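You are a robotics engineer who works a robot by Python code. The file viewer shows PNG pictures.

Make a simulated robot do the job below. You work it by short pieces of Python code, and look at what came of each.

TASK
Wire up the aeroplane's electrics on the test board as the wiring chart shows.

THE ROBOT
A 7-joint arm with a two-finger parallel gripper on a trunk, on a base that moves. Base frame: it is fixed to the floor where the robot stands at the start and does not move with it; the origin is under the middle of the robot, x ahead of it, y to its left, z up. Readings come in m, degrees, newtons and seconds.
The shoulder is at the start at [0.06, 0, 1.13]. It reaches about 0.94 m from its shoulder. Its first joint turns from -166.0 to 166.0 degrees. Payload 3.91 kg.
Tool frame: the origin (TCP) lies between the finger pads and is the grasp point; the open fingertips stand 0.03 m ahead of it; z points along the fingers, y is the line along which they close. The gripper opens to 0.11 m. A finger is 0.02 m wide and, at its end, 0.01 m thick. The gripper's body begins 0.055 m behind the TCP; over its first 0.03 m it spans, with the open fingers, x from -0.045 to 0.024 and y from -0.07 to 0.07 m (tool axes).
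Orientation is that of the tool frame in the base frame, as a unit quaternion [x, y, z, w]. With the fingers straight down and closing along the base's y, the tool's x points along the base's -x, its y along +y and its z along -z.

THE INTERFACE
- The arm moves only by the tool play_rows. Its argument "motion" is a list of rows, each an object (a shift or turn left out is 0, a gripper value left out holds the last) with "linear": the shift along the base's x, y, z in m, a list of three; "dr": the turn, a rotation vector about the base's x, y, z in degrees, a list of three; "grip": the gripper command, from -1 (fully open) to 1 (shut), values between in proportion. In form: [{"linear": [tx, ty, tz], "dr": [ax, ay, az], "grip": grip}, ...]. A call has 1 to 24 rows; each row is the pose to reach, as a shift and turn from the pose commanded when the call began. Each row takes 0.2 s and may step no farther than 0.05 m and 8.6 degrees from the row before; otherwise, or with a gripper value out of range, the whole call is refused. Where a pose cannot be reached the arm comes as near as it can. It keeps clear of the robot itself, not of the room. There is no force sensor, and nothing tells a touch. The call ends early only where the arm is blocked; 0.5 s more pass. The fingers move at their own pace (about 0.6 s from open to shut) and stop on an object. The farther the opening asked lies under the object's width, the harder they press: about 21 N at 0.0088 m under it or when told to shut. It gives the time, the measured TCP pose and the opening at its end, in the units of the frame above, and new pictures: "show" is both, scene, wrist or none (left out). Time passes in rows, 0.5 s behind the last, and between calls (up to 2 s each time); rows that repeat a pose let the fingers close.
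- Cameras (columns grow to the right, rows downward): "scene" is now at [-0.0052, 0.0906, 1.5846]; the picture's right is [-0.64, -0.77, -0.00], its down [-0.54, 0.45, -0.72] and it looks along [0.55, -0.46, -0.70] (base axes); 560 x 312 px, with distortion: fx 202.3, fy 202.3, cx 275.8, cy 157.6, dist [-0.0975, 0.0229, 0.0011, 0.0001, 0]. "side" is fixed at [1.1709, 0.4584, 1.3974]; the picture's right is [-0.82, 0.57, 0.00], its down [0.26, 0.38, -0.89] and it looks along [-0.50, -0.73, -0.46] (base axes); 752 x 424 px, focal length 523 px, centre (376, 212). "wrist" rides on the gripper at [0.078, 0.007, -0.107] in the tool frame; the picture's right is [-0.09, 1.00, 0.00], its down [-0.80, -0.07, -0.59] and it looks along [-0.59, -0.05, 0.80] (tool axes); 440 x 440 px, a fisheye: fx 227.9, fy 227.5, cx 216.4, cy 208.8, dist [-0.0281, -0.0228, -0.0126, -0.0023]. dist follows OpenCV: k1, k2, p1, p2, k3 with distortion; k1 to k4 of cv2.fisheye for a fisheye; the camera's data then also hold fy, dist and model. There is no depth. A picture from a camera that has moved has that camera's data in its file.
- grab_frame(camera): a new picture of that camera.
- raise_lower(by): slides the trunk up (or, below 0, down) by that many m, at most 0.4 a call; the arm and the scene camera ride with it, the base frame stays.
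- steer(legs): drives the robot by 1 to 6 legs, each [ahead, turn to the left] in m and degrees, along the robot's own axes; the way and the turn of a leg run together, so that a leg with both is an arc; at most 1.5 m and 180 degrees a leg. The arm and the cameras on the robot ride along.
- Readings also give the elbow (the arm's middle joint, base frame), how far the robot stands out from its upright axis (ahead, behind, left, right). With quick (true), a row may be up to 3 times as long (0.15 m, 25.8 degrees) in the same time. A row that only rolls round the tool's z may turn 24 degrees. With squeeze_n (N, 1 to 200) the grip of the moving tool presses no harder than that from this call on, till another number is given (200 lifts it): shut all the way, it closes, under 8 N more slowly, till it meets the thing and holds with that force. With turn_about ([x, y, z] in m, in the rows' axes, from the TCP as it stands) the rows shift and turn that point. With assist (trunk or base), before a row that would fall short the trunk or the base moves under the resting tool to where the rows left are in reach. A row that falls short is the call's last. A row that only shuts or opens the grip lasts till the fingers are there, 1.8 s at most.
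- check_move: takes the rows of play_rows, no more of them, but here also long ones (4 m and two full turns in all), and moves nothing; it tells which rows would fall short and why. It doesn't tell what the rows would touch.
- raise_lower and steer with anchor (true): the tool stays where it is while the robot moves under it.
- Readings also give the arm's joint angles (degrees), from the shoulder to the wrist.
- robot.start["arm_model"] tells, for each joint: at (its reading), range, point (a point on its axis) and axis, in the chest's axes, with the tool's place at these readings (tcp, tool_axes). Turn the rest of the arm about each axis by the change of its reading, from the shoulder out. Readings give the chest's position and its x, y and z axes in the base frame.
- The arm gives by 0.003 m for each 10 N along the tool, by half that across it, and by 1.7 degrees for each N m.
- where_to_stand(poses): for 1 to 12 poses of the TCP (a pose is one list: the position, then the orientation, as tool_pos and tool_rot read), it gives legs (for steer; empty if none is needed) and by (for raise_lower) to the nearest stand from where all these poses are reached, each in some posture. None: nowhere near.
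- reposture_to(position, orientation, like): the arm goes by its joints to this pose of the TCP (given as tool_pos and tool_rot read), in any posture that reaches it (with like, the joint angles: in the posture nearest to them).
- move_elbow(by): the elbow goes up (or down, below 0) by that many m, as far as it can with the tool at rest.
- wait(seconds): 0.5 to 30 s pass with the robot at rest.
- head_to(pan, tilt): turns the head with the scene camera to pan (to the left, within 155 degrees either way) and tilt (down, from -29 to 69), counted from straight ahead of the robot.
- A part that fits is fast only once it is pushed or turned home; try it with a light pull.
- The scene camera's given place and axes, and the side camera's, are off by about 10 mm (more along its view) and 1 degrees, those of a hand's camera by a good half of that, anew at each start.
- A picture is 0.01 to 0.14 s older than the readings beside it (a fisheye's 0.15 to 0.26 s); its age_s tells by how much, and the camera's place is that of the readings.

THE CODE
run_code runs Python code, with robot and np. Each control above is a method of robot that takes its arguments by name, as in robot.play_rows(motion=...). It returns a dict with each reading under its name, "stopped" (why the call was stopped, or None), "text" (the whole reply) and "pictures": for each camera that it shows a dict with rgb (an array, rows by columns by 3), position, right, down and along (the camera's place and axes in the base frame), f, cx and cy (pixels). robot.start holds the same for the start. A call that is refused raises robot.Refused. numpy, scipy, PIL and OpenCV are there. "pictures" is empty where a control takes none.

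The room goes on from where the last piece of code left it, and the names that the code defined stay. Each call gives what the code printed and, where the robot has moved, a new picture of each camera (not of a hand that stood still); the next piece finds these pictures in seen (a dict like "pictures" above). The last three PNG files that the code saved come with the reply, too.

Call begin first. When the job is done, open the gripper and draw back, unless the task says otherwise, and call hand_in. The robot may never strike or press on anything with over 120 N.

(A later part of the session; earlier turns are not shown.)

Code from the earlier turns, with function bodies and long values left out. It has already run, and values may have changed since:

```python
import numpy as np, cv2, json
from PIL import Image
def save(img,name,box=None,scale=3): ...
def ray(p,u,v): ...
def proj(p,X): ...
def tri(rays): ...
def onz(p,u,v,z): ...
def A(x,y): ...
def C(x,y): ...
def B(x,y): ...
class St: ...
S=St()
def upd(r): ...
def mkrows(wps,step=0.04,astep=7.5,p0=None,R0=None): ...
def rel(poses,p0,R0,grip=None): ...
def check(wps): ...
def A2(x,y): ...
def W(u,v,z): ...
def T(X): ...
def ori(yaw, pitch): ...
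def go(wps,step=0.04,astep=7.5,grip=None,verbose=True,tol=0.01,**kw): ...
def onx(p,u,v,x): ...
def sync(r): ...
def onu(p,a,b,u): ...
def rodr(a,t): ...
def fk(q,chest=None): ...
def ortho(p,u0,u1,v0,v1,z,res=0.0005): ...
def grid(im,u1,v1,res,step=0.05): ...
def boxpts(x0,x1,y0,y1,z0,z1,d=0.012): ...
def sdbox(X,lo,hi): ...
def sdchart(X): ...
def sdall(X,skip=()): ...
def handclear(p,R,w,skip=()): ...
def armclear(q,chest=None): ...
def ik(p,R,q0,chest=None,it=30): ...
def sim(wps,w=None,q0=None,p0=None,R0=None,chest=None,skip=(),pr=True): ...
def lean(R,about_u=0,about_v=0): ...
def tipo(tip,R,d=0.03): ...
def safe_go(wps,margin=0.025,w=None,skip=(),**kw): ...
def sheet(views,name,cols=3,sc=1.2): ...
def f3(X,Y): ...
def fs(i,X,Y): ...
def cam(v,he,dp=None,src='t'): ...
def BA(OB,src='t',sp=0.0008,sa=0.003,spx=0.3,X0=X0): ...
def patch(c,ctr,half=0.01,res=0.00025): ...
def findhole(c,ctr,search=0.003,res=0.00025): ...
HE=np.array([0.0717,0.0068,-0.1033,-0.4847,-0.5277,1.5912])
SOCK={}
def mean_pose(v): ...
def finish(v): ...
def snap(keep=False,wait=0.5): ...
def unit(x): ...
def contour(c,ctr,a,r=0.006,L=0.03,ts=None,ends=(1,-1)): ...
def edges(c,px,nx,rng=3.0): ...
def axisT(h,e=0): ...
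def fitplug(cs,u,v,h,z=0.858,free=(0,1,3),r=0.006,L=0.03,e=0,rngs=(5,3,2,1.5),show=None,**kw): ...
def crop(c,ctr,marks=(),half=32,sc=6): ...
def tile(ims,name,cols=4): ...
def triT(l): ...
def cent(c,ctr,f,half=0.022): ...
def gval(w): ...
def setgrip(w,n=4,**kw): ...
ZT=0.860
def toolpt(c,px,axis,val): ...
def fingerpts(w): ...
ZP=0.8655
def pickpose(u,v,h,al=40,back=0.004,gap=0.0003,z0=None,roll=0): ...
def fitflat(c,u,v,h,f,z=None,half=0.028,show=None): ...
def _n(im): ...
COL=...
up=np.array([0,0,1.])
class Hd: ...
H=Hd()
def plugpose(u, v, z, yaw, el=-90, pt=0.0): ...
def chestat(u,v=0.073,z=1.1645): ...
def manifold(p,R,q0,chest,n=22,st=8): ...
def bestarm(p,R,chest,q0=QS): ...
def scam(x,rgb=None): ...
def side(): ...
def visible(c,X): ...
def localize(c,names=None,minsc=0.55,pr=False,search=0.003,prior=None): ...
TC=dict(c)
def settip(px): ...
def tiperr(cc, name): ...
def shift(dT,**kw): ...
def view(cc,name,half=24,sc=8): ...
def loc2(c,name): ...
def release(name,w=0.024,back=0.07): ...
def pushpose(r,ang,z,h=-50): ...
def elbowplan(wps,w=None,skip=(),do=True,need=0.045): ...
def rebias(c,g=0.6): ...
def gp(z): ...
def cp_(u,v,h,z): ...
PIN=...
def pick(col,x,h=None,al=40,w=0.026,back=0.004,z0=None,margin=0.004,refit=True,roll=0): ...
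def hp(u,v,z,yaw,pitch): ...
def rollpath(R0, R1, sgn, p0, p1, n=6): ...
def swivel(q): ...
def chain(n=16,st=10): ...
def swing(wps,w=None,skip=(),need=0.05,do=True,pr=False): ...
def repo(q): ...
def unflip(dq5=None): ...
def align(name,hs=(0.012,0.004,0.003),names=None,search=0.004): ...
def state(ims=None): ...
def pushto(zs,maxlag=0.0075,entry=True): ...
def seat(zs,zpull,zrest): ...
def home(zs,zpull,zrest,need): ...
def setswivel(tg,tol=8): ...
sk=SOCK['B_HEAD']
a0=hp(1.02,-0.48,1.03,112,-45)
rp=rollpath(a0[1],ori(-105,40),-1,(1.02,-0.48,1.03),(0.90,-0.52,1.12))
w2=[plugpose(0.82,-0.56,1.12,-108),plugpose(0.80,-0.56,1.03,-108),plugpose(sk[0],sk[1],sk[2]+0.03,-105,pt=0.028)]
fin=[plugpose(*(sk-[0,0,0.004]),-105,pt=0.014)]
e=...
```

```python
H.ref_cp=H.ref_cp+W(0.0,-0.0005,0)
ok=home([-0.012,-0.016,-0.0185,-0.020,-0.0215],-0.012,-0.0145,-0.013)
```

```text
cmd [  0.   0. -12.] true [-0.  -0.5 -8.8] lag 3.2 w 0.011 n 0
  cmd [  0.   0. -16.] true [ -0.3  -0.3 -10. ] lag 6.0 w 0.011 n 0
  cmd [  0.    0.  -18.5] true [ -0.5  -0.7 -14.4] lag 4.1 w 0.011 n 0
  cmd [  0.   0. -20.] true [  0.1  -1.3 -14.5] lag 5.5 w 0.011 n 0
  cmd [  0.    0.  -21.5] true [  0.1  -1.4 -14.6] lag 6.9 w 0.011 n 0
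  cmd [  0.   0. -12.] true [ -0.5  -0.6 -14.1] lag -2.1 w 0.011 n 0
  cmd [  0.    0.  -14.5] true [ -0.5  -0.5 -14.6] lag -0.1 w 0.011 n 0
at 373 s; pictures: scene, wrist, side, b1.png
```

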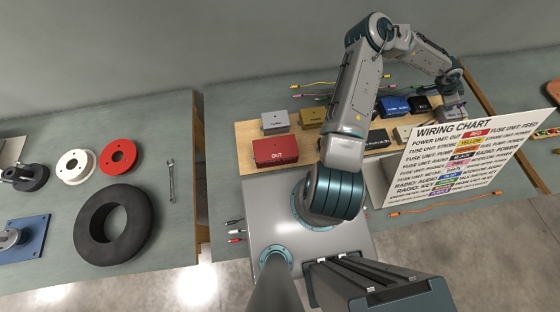

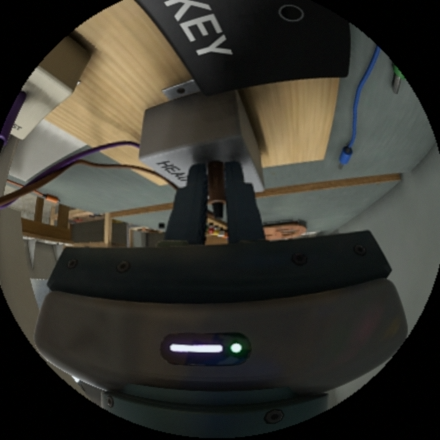

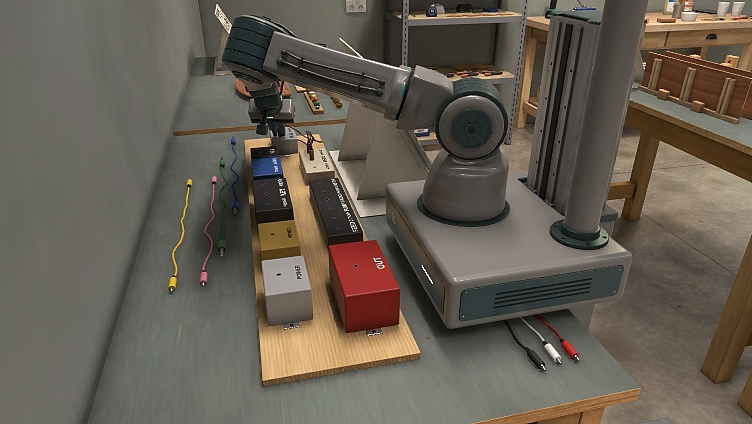

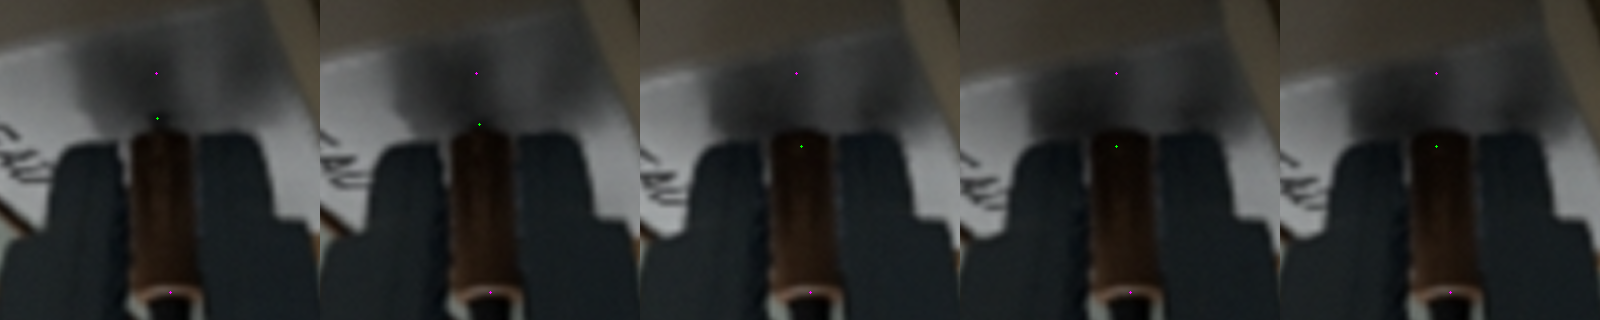

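```python
release('B_HEAD');c=snap();save(c['rgb'],'b.png',(60,20,400,250),2)
safe_go([(W(0.92,-0.42,1.12),ori(-100,35)),(W(0.98,-0.27,1.08),ori(-85,0))],step=0.03)
for h in (90,100,108):
    pp,pR=pickpose(0.978,-0.255,h);print(h,end=' ');sim([(pp+0.07*up,pR),(pp,pR)],w=0.024)
pp,pR=pickpose(0.978,-0.255,103);wps=[(pp+0.07*up,pR),(pp,pR)]
b=swing(wps,w=0.024,need=0.035)
if safe_go(wps[:1],step=0.03):
    c=snap();rebias(c);sh=[];x,sc=fitflat(c,0.978,-0.255,90,COL['blue'],show=sh);print(x,sc);sim(wps[1:])
    Image.fromarray(grid(ortho(c,0.92,1.06,-0.32,-0.16,0.864,0.0004),1.06,-0.16,0.0004,0.02)).save('a.png')
```

```text
at T [ 0.9799 -0.269   1.0797] err mm [-0.1  1.  -0.3] 0.26 w 0.0239 q [ -1.6  48.6 -66.4  93.4  46.7  70.1  10.4]
90 sim: ikerr 0.0 q [ 32.  77. -40.  63.  60. 104.  12.] {'finger': (0.0003, 'table'), 'body': (-0.01, 'intercom'), 'cam': (0.0863, 'intercom'), 'wrist': (0.0203, 'intercom'), 'arm': (0.0306, 'chart')}
100 sim: ikerr 0.0 q [ 32.  79. -40.  56.  55. 108.   9.] {'finger': (0.0003, 'table'), 'body': (0.0025, 'intercom'), 'cam': (0.0901, 'intercom'), 'wrist': (0.0361, 'intercom'), 'arm': (0.0312, 'chart')}
108 sim: ikerr 0.0 q [ 32.  81. -40.  51.  51. 110.   5.] {'finger': (0.0003, 'table'), 'body': (0.0126, 'intercom'), 'cam': (0.0938, 'intercom'), 'wrist': (0.0496, 'intercom'), 'arm': (0.0324, 'chart')}
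swivel 45 (0.0316, 'chart') -> 45 (0.0316, 'chart') [ 32.  80. -40.  54.  54. 109.   7.]
at T [ 0.9823 -0.2741  0.9563] err mm [-0.4  0.9 -0.9] 0.36 w 0.0239 q [ 32.5  71.5 -36.   57.8  47.5 110.8   9.4]
[ 0.9768 -0.2548 90.    ] 0.69
sim: ikerr 0.0 q [ 34.  79. -35.  55.  50. 107.   9.] {'finger': (0.0003, 'table'), 'body': (0.0065, 'intercom'), 'cam': (0.0914, 'intercom'), 'wrist': (0.0411, 'intercom'), 'arm': (0.0258, 'chart')}
at 381 s; pictures: scene, wrist, side, b.png, a.png
```

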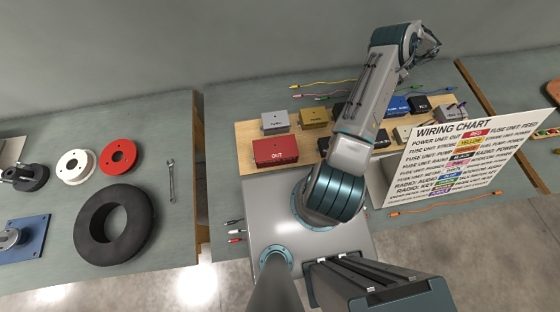

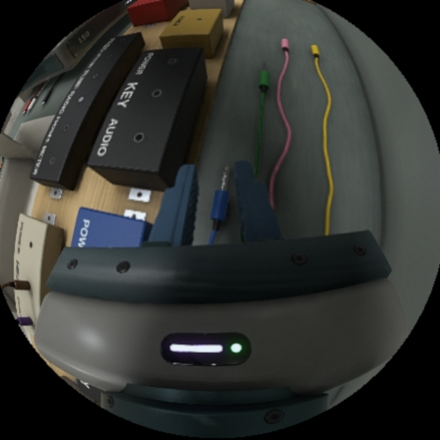

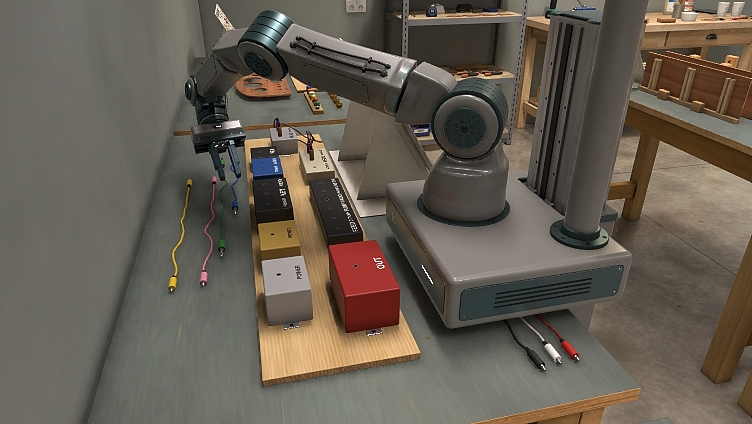

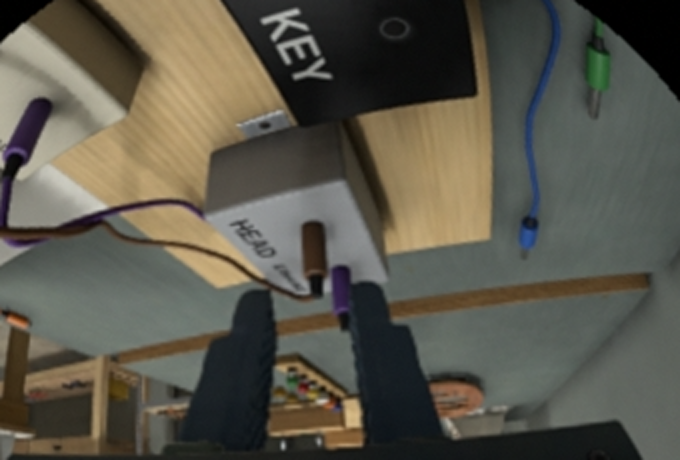

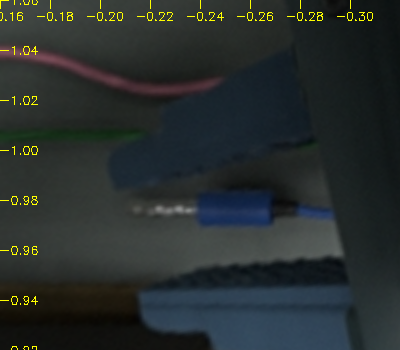

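```python
pick('blue',x,h=105,w=0.024)
mk=[proj(TC,[H.c-0.014*H.a,H.c+0.014*H.a]),proj(TC,H.tip)]
tile([crop(k,np.array([215,160]),mk,half=52,sc=6) for k in (H.ref,H.ref2)],'a.png')
```

```text
fit [ 0.9763 -0.2535 91.5   ] 0.69
at pick: off [ 0.6 -0.5  0.5]
width 0.013
in hand [-0.0039 -0.      0.0296] heading off 0.0 0.54
tip px [[213.2575 127.052 ]]
at 389 s; pictures: scene, wrist, side, a.png
```

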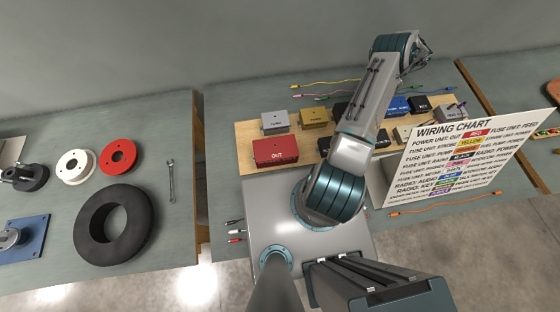

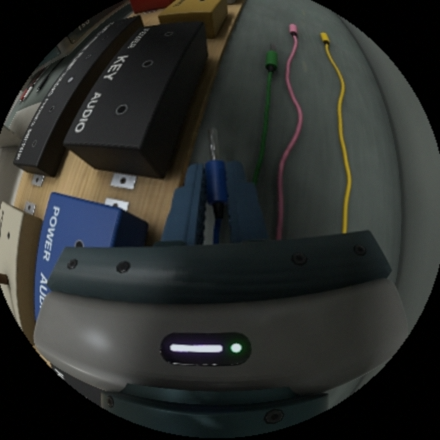

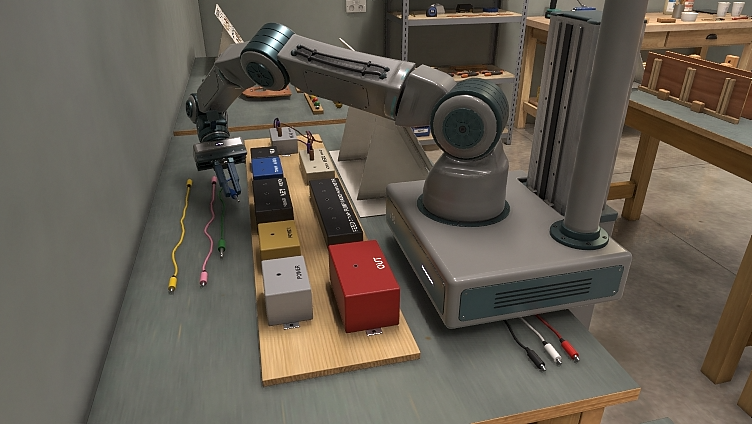

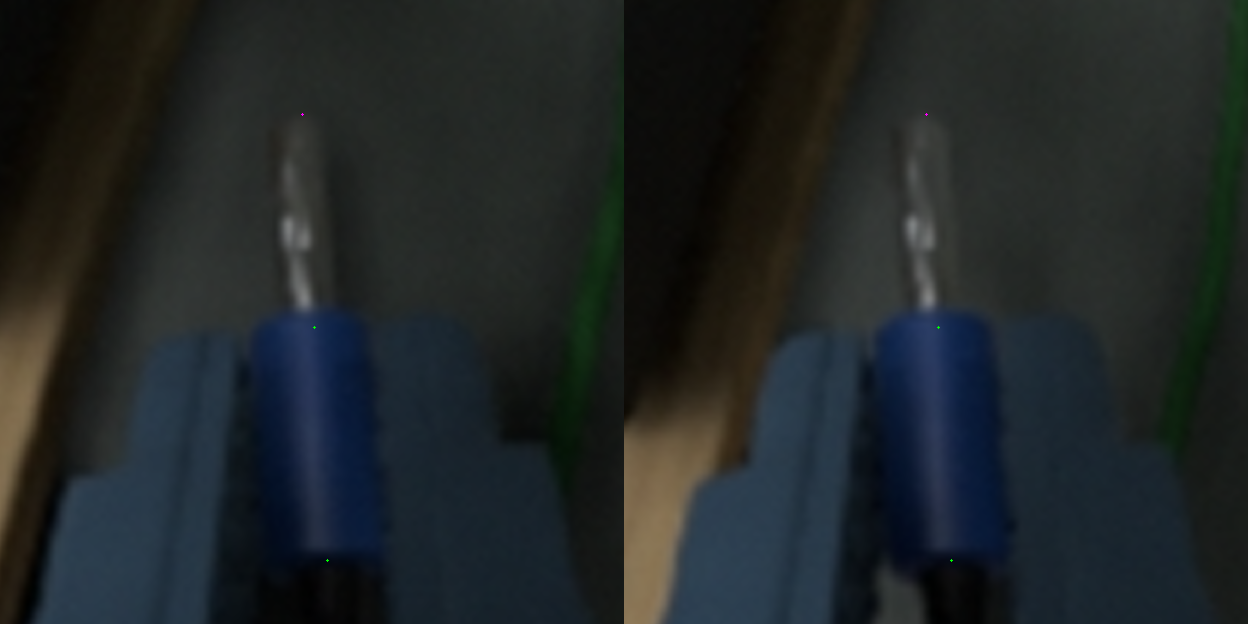

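```python
nrm=np.array([H.a[2],0,-H.a[0]]);o,d=ray(TC,*proj(TC,H.c)[0]);H.c=o+d*((H.c+0.001*nrm-o)@nrm)/(d@nrm)
settip((212.9,127.5))
wps=[plugpose(1.0,-0.26,0.98,-80,-5),plugpose(1.0,-0.33,1.06,-80,-45),plugpose(1.0,-0.45,1.14,-75,-80),plugpose(1.02,-0.55,1.25,-70,-95),plugpose(1.05,-0.54,1.32,-68,-97)]
sim(wps)
if safe_go(wps,step=0.015,astep=5,margin=0.015):
    c=snap(wait=3);sc_=side();save(sc_['rgb'],'b.png',(150,0,330,230),3)
```

```text
tip [0.0244 0.0002 0.0618] along 0.04330689616725
sim: ikerr 0.0 q [ 27.  47. -56.  46.  34.  53.   5.] {'finger': (0.0329, 'radio'), 'body': (0.0387, 'intercom'), 'cam': (0.1223, 'wall'), 'wrist': (0.0672, 'wall'), 'arm': (0.0278, 'chart')}
at T [ 1.0405 -0.5191  1.3362] err mm [-0.3 -0.5 -0.8] 0.22 w 0.013 q [ 27.   46.9 -55.9  45.9  34.1  53.7   5.1]
at 401 s; pictures: scene, wrist, side, b.png
```

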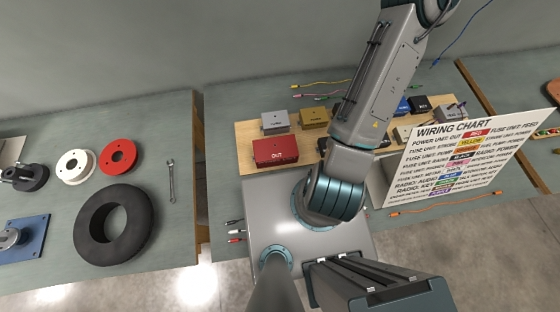

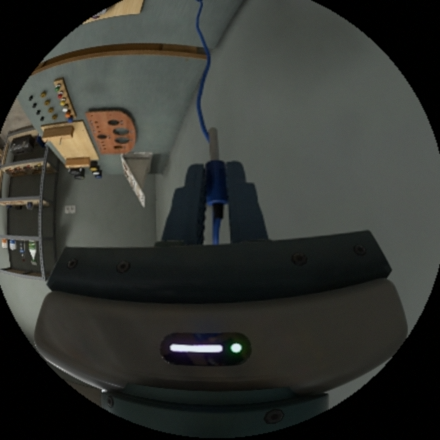

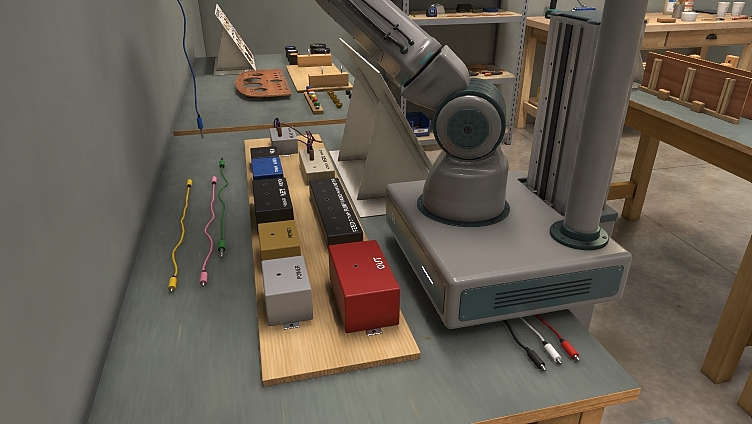

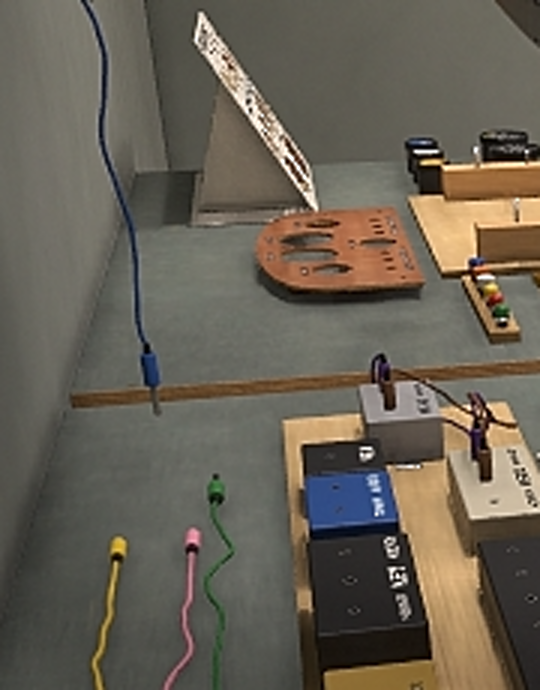

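```python
X2,e2=triT([ray(sc_,150+151/3-.33,369/3-.33),ray(seen['scene'],436,62.5)]);print(X2,e2)
Xt,_=triT([ray(sc_,150+157/3-.33,414/3-.33),ray(seen['scene'],431.5,68.5)]);print('tip',Xt)
print(onu(sc_,150+157/3-.33,414/3-.33,1.06),onu(sc_,150+157/3-.33,414/3-.33,1.07))
save(seen['scene']['rgb'],'a.png',(400,20,500,100),6)
```

```text
[ 1.0503 -0.5907  0.958 ] [0.0066, 0.0066]
tip [ 1.0541 -0.6032  0.9138]
[ 1.06   -0.6443  0.9034] [ 1.07   -0.7545  0.8671]
at 401 s; pictures: a.png
```

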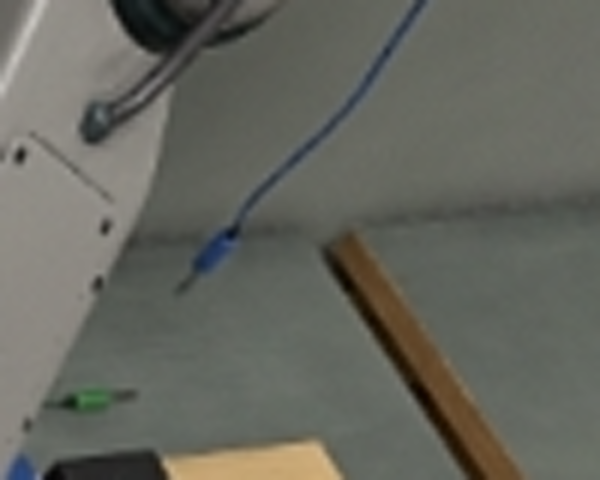

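```python
wps=[plugpose(1.062,-0.53,1.27,-70,-95),plugpose(1.068,-0.45,1.24,-78,-90),plugpose(1.07,-0.35,1.18,-85,-85),plugpose(1.07,-0.25,1.11,-88,-80),plugpose(1.07,-0.16,1.05,-88,-75)]
sim(wps)
if safe_go(wps,step=0.012,astep=4,margin=0.015):
    c=snap(wait=1);sc_=side();save(sc_['rgb'],'b.png',(150,100,290,230),4)
    Image.fromarray(grid(ortho(c,0.96,1.17,-0.66,-0.36,ZP,0.0006),1.17,-0.36,0.0006,0.04)).save('a.png')
```

```text
sim: ikerr 0.0 q [-29.  50. -68. 100.  31.  48.  45.] {'finger': (0.0721, 'wall'), 'body': (0.0371, 'wall'), 'cam': (0.0676, 'wall'), 'wrist': (0.029, 'wall'), 'arm': (0.037, 'wall')}
at T [ 1.07   -0.1449  1.0736] err mm [ 1.  -0.  -0.9] 0.25 w 0.013 q [-29.7  50.5 -68.9  99.7  32.3  47.9  44.1]
at 412 s; pictures: scene, wrist, side, b.png, a.png
```

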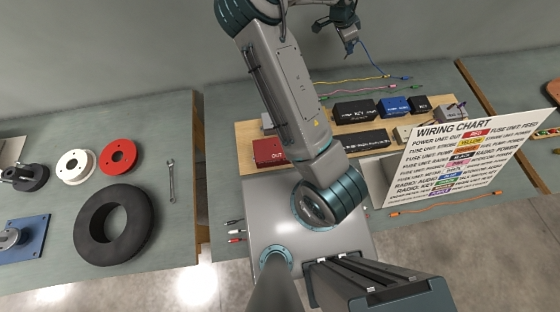

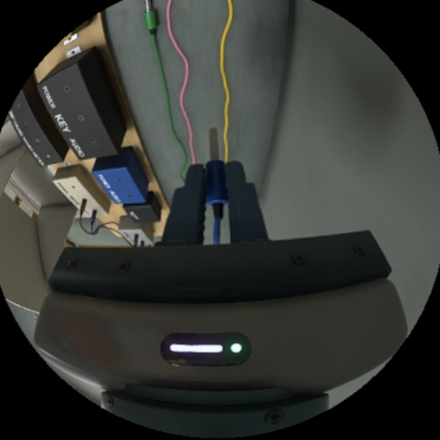

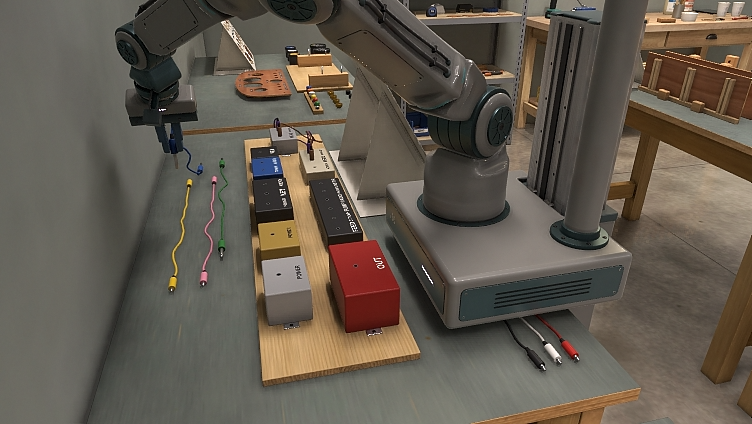

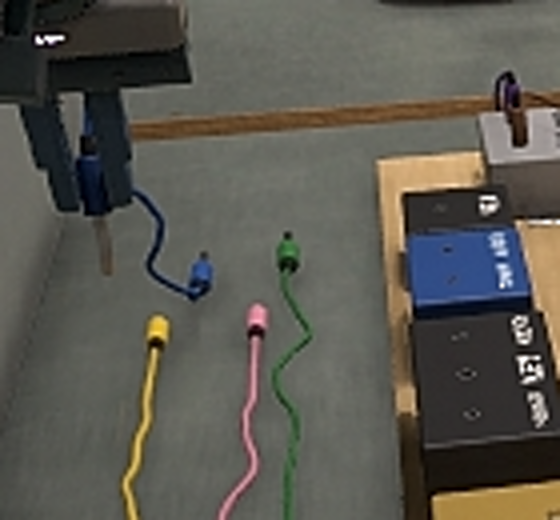

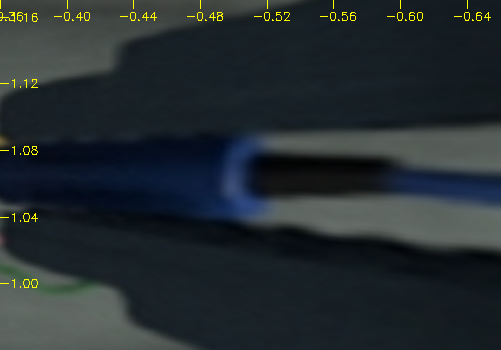

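```python
print('plug2',T(onz(sc_,150+202/4-.4,100+275/4-.4,ZP)))
def tippose(name,h,yaw):
    R=ori(yaw,H.al); return W(*(SOCK[name]+[0,0,h]))-R.apply(H.tip),R
sk=SOCK['R_AUD']
wps=[plugpose(0.98,-0.20,1.05,-92),tippose('R_AUD',0.025,-95)];fin=[tippose('R_AUD',-0.034,-95)]
sim(wps+fin)
if safe_go(wps,step=0.015,astep=4,margin=0.015):
    c=snap();cc=localize(c,pr=True);print(tiperr(cc,'R_AUD'))
    tile([crop(cc,np.array([214,135]),[proj(cc,W(*sk)),proj(TC,[H.tip,H.c+0.014*H.a,H.c-0.014*H.a])],half=72,sc=6)],'a.png')
```

```text
plug2 [ 1.0645 -0.5054  0.8655]
sim: ikerr 0.0 q [-27.  54. -60. 130.  38.   9.  43.] {'finger': (-0.0007, 'radio'), 'body': (0.0555, 'radio'), 'cam': (0.0423, 'pump'), 'wrist': (0.0496, 'wall'), 'arm': (0.0576, 'wall')}
at T [ 0.9073 -0.2012  1.0146] err mm [-0.7 -0.2 -0.6] 0.4 w 0.0129 q [-33.2  50.5 -70.6 129.9  32.7  16.   42.7]
loc [('F_PHONES', 0.88), ('F_METER', 0.73), ('R_KEY', 0.9), ('R_AUD', 0.92)] d mm [-0.15  0.3   0.31] res px 0.26
[-0.0015  0.0003  0.0248]
at 415 s; pictures: scene, wrist, side, a.png
```

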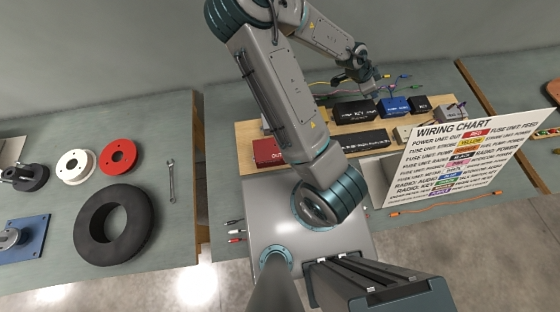

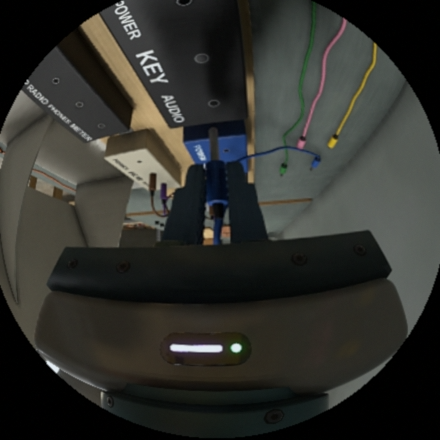

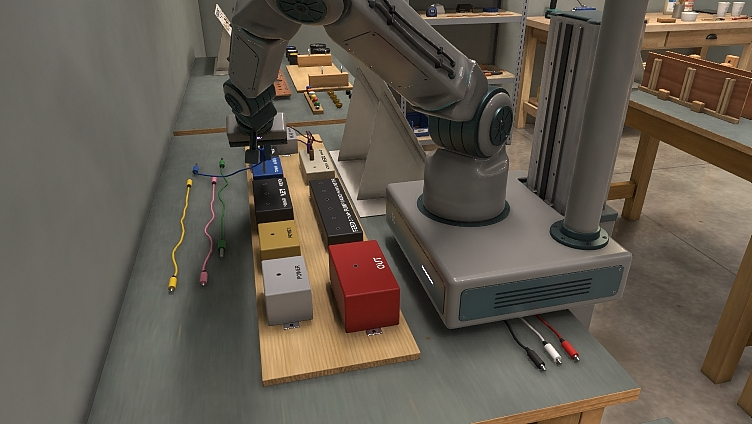

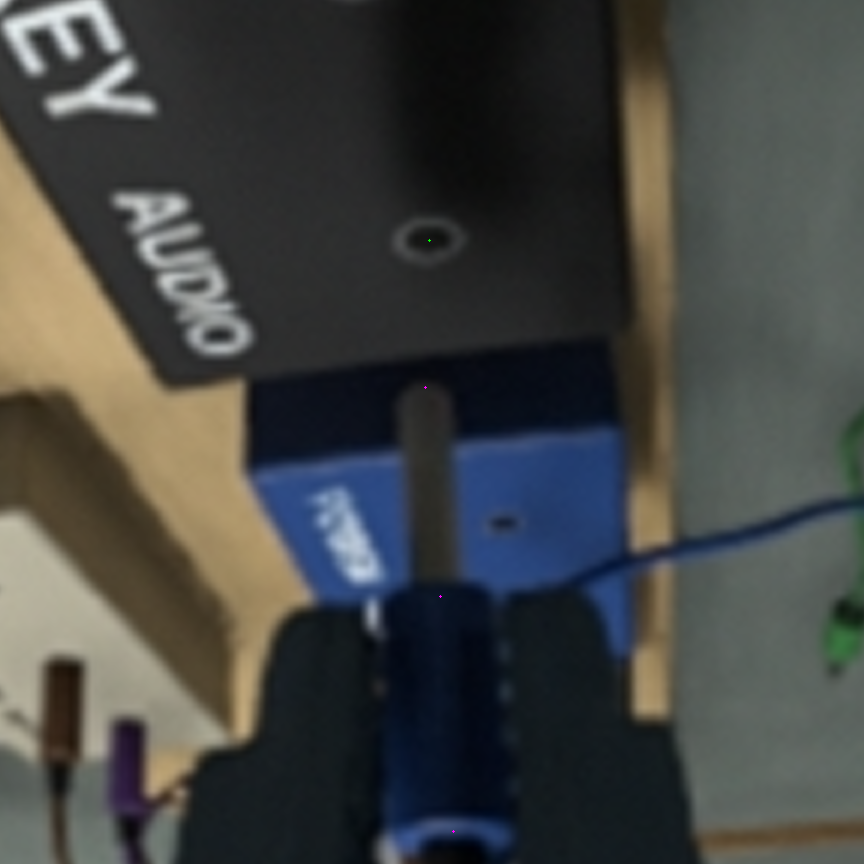

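```python
def view(cc,name,half=24,sc=8):
    ring=np.array([W(*(SOCK[name]+0.003*axisT(a))) for a in range(0,360,45)]);t=proj(TC,H.tip)
    return crop(cc,np.round(t[0])+[0,2],[proj(cc,ring),t],half=half,sc=sc)
def state(ims=None):
    c=snap();cc=localize(c,[n for n in (H.names or SOCK) if n!=H.name]);e=tiperr(cc,H.name)-H.e2;cm=T(S.cp-H.ref_cp)
    print('  cmd',np.round(cm*1000,1),'true',np.round(e*1000,1),'lag %.1f'%((e[2]-cm[2])*1000),'w',S.w,'n',len(cc['obs']))
    if ims is not None: ims.append(crop(cc,np.array([215,164]),[proj(cc,W(*SOCK[H.name])),proj(TC,[H.tip,H.c-0.014*H.a])],half=48,sc=3))
    return e,cm
e=align('R_AUD',hs=(0.010,0.004,0.003))
if np.hypot(e[0],e[1])<0.0009: e,cm=pushto([0.0,-0.003,-0.006,-0.011,-0.017],maxlag=0.004)
```

```text
loc [('F_PHONES', 0.88), ('F_METER', 0.77), ('R_KEY', 0.89), ('R_AUD', 0.9)] d mm [-0.15  0.28  0.34] res px 0.21
  err mm [-1.51  0.31 24.8 ] True
loc [('F_PHONES', 0.86), ('F_METER', 0.82), ('R_KEY', 0.89), ('R_AUD', 0.9)] d mm [-0.52  0.58  0.1 ] res px 0.25
  err mm [ 0.09  0.33 10.14] True
loc [('F_PHONES', 0.88), ('F_METER', 0.74), ('R_KEY', 0.89), ('R_AUD', 0.88)] d mm [-0.39  1.11 -0.45] res px 0.25
  err mm [0.33 0.33 4.32] True
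loc [('F_PHONES', 0.85), ('F_METER', 0.72), ('R_KEY', 0.89), ('R_AUD', 0.76)] d mm [-0.47  0.54 -0.53] res px 0.28
  final err mm [ 0.3  -0.59  3.42] True axis [-0.0021 -0.0023 -1.    ]
  cmd [0. 0. 0.] true [-0.2  1.  -0.8] lag -0.8 w 0.0129 n 4
  cmd [ 0.  0. -3.] true [ 0.6  0.3 -2.6] lag 0.4 w 0.0129 n 4
  cmd [ 0.  0. -6.] true [ 0.1 -0.8 -6. ] lag -0.0 w 0.0129 n 4
  cmd [  0.   0. -11.] true [  0.2  -0.8 -10.2] lag 0.8 w 0.0129 n 4
  cmd [  0.   0. -17.] true [  0.1  -1.1 -16.3] lag 0.7 w 0.0129 n 4
at 426 s; pictures: scene, wrist, side, a.png, b.png
```

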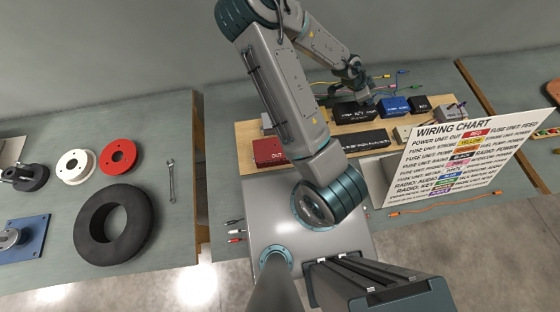

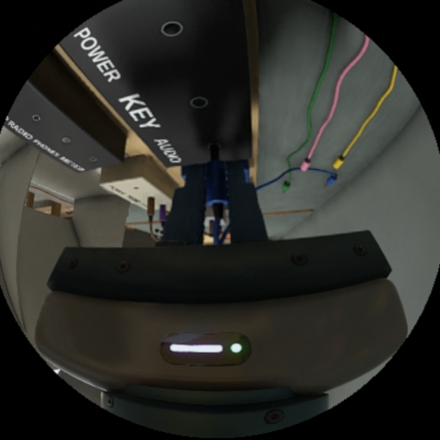

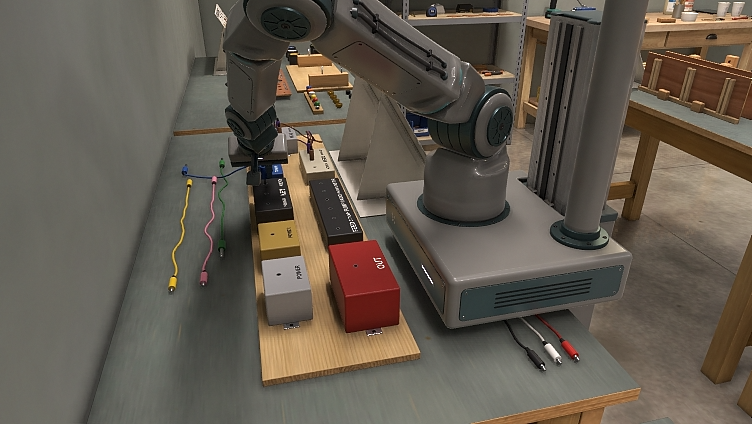

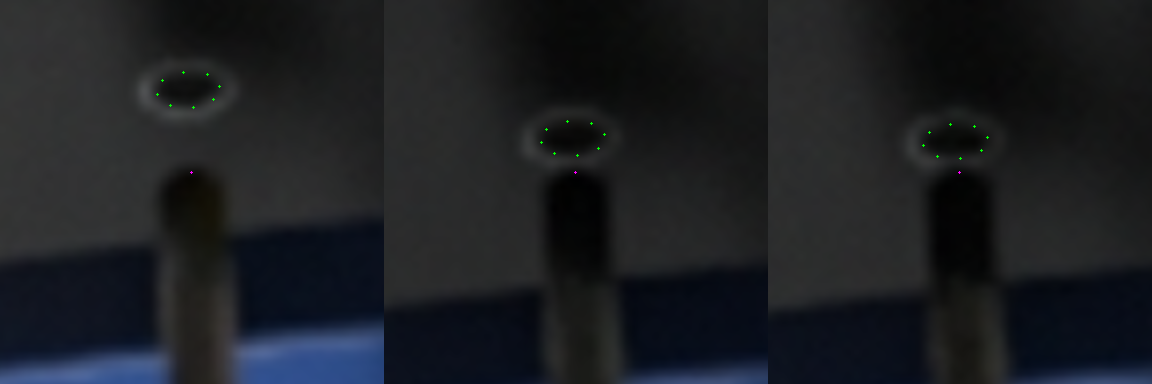

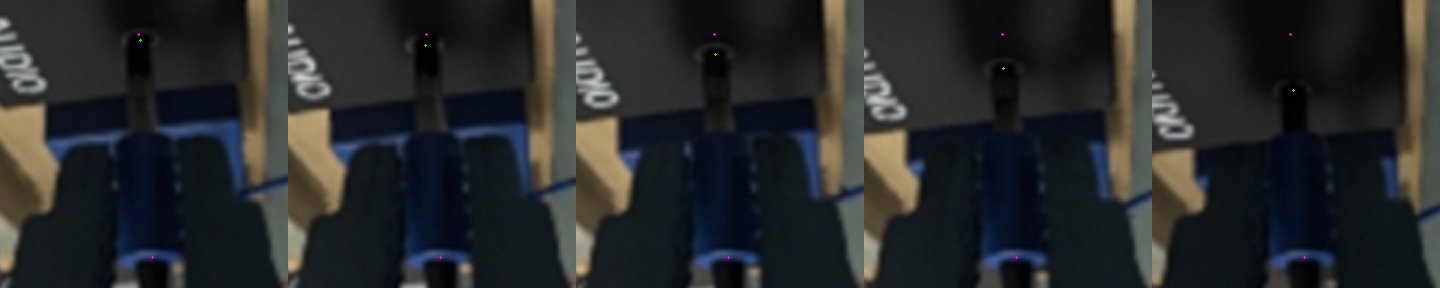

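```python
H.ref_cp=H.ref_cp+W(0.0001,-0.0008,0)
ok=home([-0.022,-0.027,-0.030,-0.033,-0.035,-0.0365],-0.0275,-0.030,-0.0285)
```

```text
cmd [  0.   0. -22.] true [  0.2  -1.  -19.5] lag 2.5 w 0.0129 n 4
  cmd [  0.   0. -27.] true [  0.1  -1.  -24. ] lag 3.0 w 0.0129 n 3
  cmd [  0.   0. -30.] true [  0.2  -1.  -27.1] lag 2.9 w 0.0129 n 4
  cmd [  0.   0. -33.] true [  0.2  -1.1 -29.6] lag 3.4 w 0.0129 n 4
  cmd [  0.   0. -35.] true [  0.1  -1.1 -30.8] lag 4.2 w 0.0129 n 4
  cmd [  0.    0.  -36.5] true [  0.1  -1.2 -30.7] lag 5.8 w 0.0129 n 3
  cmd [  0.    0.  -27.5] true [  0.1  -0.9 -30.4] lag -2.9 w 0.0129 n 4
  cmd [  0.   0. -30.] true [  0.1  -1.  -30.2] lag -0.2 w 0.0129 n 4
at 435 s; pictures: scene, wrist, side, b1.png
```

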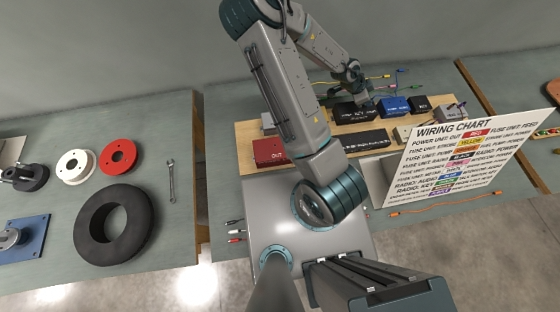

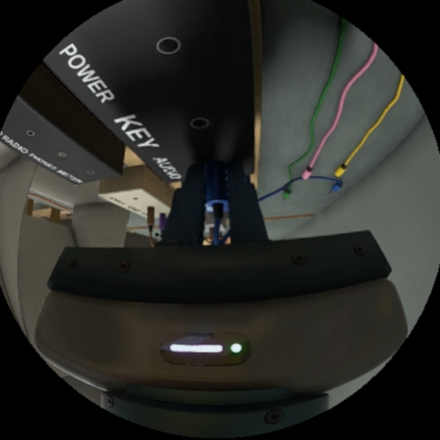

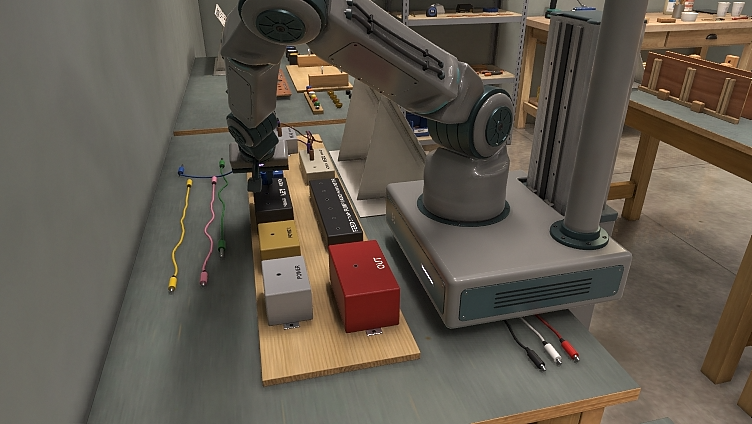

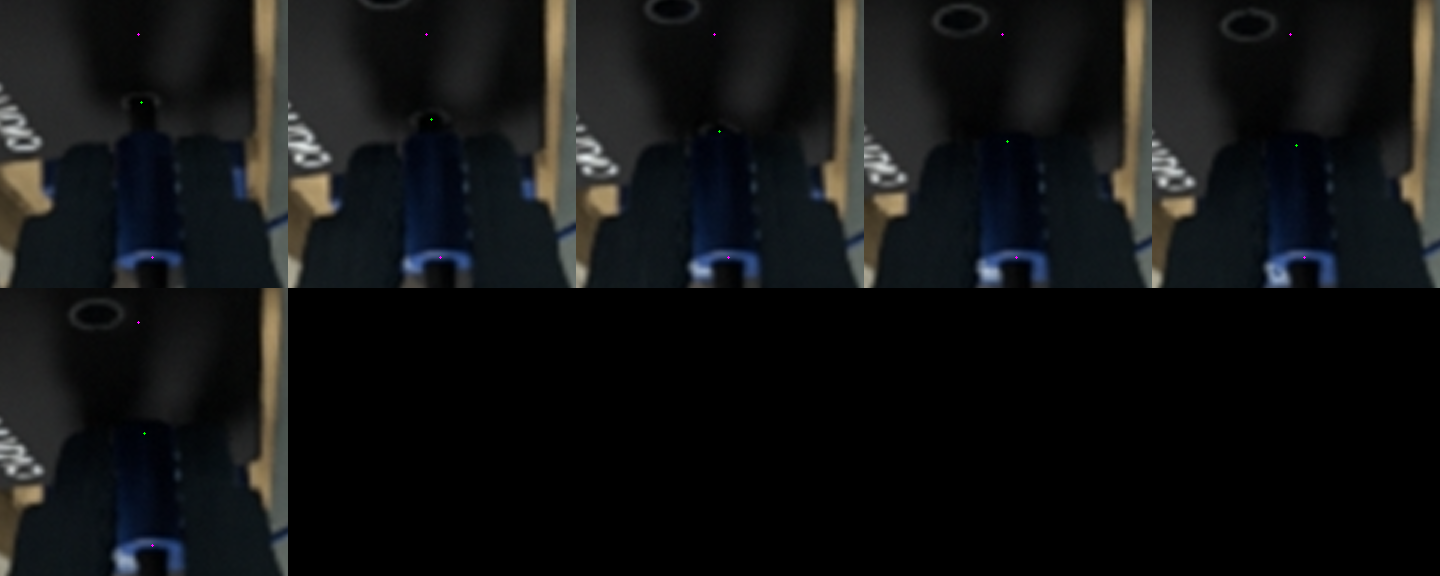

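```python
release('R_AUD',w=0.026)
safe_go([(W(0.93,-0.15,1.13),ori(-92,35)),(W(1.02,-0.30,1.13),ori(-85,25)),(W(1.04,-0.42,1.05),ori(-80,20))],step=0.03);setswivel(65)
c=snap();rebias(c)
Image.fromarray(grid(ortho(c,0.92,1.17,-0.60,-0.34,ZP+0.001,0.0004),1.17,-0.34,0.0004,0.02)).save('b.png')
```

```text
at T [ 1.0398 -0.4198  1.0489] err mm [-0.2  0.2 -1.1] 0.13 w 0.0258 q [ 16.4  56.  -50.9  72.5  37.6  51.1  14.7]
swivel 60 [ 10.3  65.6 -70.   72.2  58.5  60.2   5.2]
at 444 s; pictures: scene, wrist, side, b.png
```

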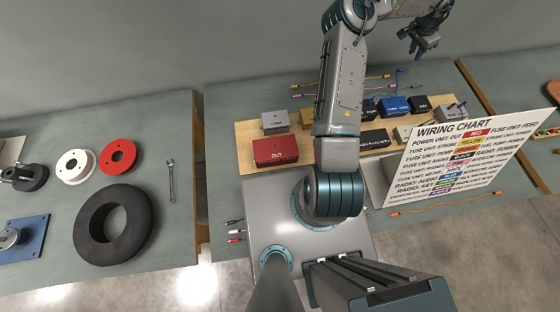

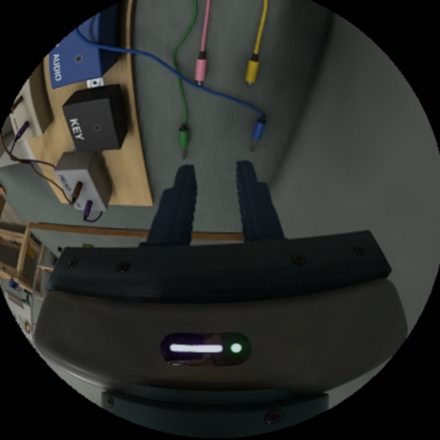

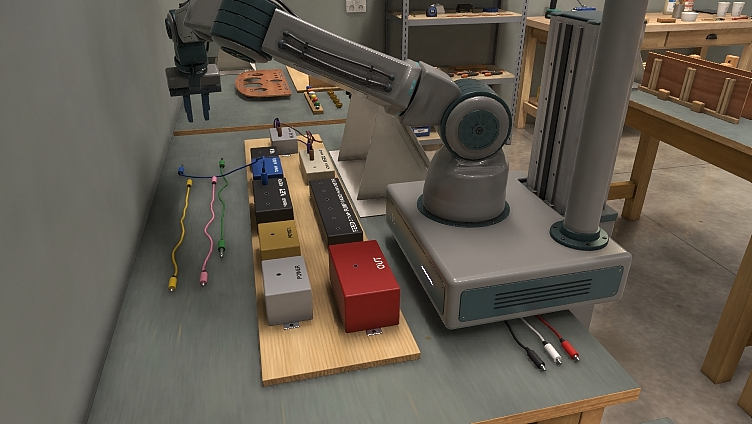

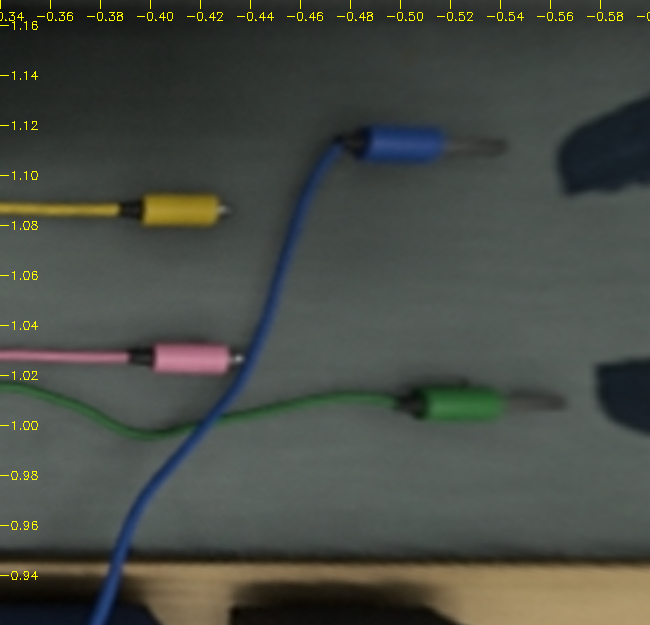

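```python
RAD={k:0.0055 for k in PIN};RAD['blue']=RAD['green']=0.0065
def pick(col,x,h=None,al=40,w=0.026,back=0.004,z0=None,margin=0.004,refit=True,roll=0):
    z0=ZT if z0 is None else z0;zp=z0+RAD[col];sh=[];x=np.array(x,float)
    hh=x[2] if h is None else h
    if abs(S.w-w)>0.002: setgrip(w)
    pp,pR=pickpose(x[0],x[1],hh,al,back,z0=z0,roll=roll)
    if not safe_go([(pp+0.022*up,pR)],margin=margin,step=0.02,verbose=False): return False
    c=snap();rebias(c,0.6)
    if refit:
        x2,sc=fitflat(c,*x,COL[col],z=zp,show=sh);print('fit',x2,sc)
        if sc<0.45 or np.linalg.norm(x2[:2]-x[:2])>0.007: tile(sh,'a.png');print('fit doubtful');return False
        x=x2;hh=x[2] if h is None else h
    pp,pR=pickpose(x[0],x[1],hh,al,back,z0=z0,roll=roll)
    go([(pp+0.006*up,pR)],step=0.01,verbose=False);c=snap();rebias(c,0.5)
    go([(pp,pR)],step=0.01,verbose=False);c0=snap();print('at pick: off',np.round(T(c0['mp']-pp)*1000,1))
    setgrip(2*RAD[col]+0.004,3,squeeze_n=200);print('width',setgrip(0.0,5));c1=snap()
    H.al=al;H.col=col;H.a=np.array([np.sin(np.radians(al)),0,np.cos(np.radians(al))])
    pm=(c0['mp']+c1['mp'])/2;pm[2]=(pm[2]*2+pp[2])/3;c1['mp']=pm;c1=cam(c1,HE,None,'m')
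    x3,sc=fitflat(c1,x[0],x[1],hh,COL[col],z=zp) if col not in('black',) else (x,0)
    H.c=c1['mR'].inv().apply(W(x3[0],x3[1],zp)-pm);print('in hand',H.c,'heading off',x3[2]-hh,sc);H.c[1]=0.0003
    H.tip=H.c+(0.0135+PIN[col])*H.a;H.ref=c1
    go([(S.cp+0.03*up,S.cR)],step=0.012,verbose=False);c2=snap();H.ref2=c2
    mk=[proj(TC,[H.c-0.014*H.a,H.c+0.014*H.a]),proj(TC,H.tip)]
    tile([crop(k,np.array([215,164]),mk,half=44,sc=5) for k in (c0,c1,c2)],'a.png');print('tip px',mk[1],'(crop: col=171+x/5, row=120+y/5)');return True
x,sc=fitflat(c,1.112,-0.502,-91,COL['blue'],z=ZP+0.001);print(x,sc)
pp,pR=pickpose(x[0],x[1],-68,back=0.005)
rp=rollpath(S.cR,pR,+1,T(S.cp+S.cR.apply(H.c)),(1.03,-0.47,1.05))
wps=rp+[(pp+0.07*up,pR),(pp+0.022*up,pR),(pp,pR)]
sim(wps,w=0.03)
if safe_go(rp,step=0.03,margin=0.02):
    b=swing(wps[6:],w=0.03,need=0.04);sim(wps[6:],w=0.03)
    if safe_go(wps[6:7],step=0.03,margin=0.012): pick('blue',x,h=-68,w=0.030,back=0.005)
```

```text
[  1.1125  -0.499  -91.    ] 0.53
sim: ikerr 0.0001 q [  9.  88. -67.  71. 102.  21. 153.] {'finger': (0.0003, 'table'), 'body': (0.0157, 'wall'), 'cam': (0.0378, 'wall'), 'wrist': (0.0494, 'wall'), 'arm': (0.0575, 'wall')}
at T [ 1.0228 -0.4513  1.0721] err mm [-0.2  0.2  1.1] 0.26 w 0.0258 q [  0.4  68.  -76.9  94.4  99.7  32.4 138.7]
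elbow ok (0.0575, 'wall') [  9.  88. -67.  71. 101.  21. 154.]
sim: ikerr 0.0001 q [  9.  88. -67.  71. 101.  21. 154.] {'finger': (0.0003, 'table'), 'body': (0.0157, 'wall'), 'cam': (0.0475, 'wall'), 'wrist': (0.0494, 'wall'), 'arm': (0.0575, 'wall')}
at T [ 1.1038 -0.4793  0.9582] err mm [-0.7 -0.3  1. ] 0.27 w 0.0258 q [  7.6  81.7 -70.7  74.1  94.4  25.7 156.9]
fit [  1.1122  -0.4995 -91.    ] 0.59
at pick: off [ 0.5  0.6 -0.3]
width 0.0131
in hand [ 0.0022 -0.0002  0.0348] heading off 1.5 0.57
tip px [[212.5433 118.337 ]] (crop: col=171+x/5, row=120+y/5)
at 460 s; pictures: scene, wrist, side, a.png
```

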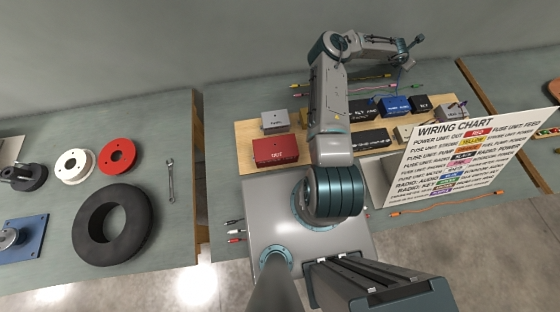

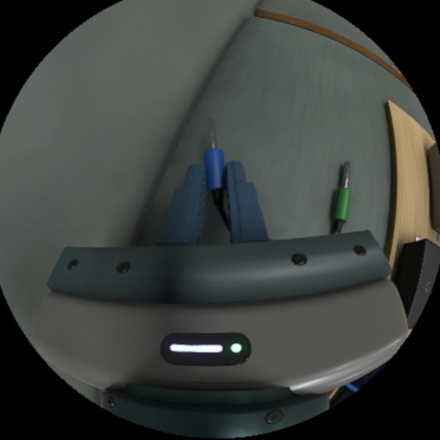

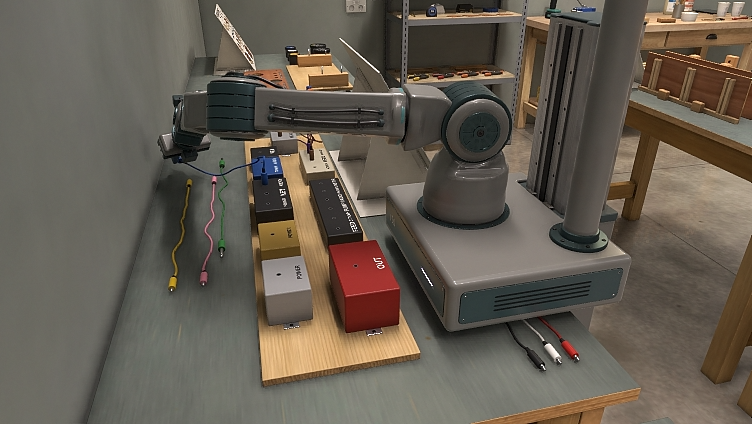

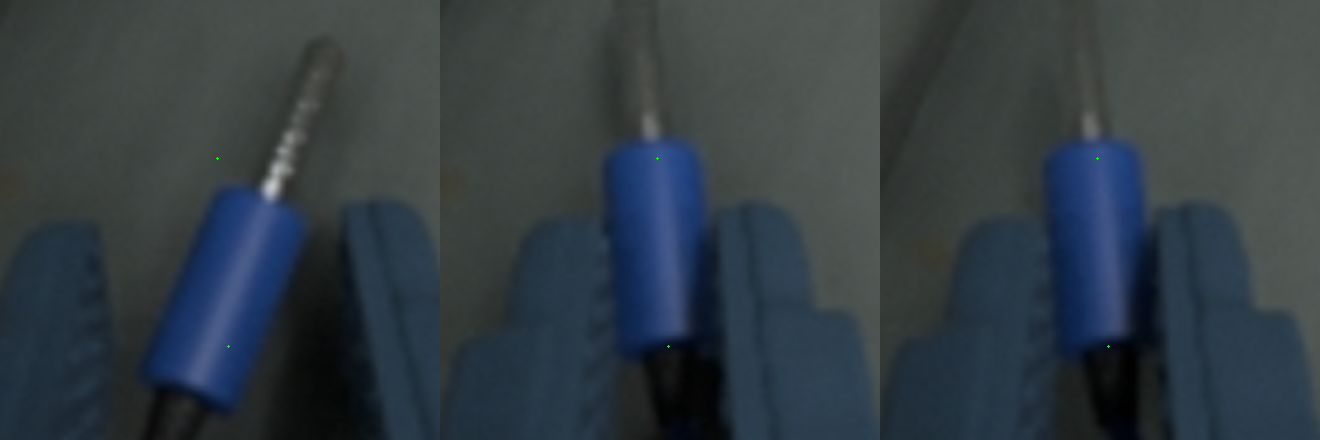

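```python
def putdown(u,v,h,w=0.026,zc=None):
    zc=ZT+RAD[H.col]+0.0003 if zc is None else zc
    a=plugpose(u,v,zc+0.015,h+180,0);b=plugpose(u,v,zc,h+180,0)
    if not safe_go([a],margin=0.003,step=0.015,verbose=False): return False
    c=snap();rebias(c,0.5);go([b],step=0.006,verbose=False);setgrip(w,5);go([(S.cp+0.02*up,S.cR)],step=0.01,verbose=False);return True
putdown(1.105,-0.51,-65)
c=snap();sh=[];x,sc=fitflat(c,1.105,-0.51,-65,COL['blue'],z=ZP+0.001,show=sh);print(x,sc)
if sc>0.45 and abs(x[2]+65)<12: pick('blue',x,w=0.026,back=0.004)
mk=[proj(TC,[H.c-0.014*H.a,H.c+0.014*H.a]),proj(TC,H.tip)]
```

```text
[  1.1058  -0.513  -71.    ] 0.61
fit [  1.1058  -0.5122 -71.    ] 0.67
at pick: off [ 0.3 -0.7 -0.3]
width 0.0125
in hand [-0.0028  0.0001  0.0285] heading off -1.5 0.53
tip px [[213.0032 126.5741]] (crop: col=171+x/5, row=120+y/5)
at 474 s; pictures: scene, wrist, side, a.png
```

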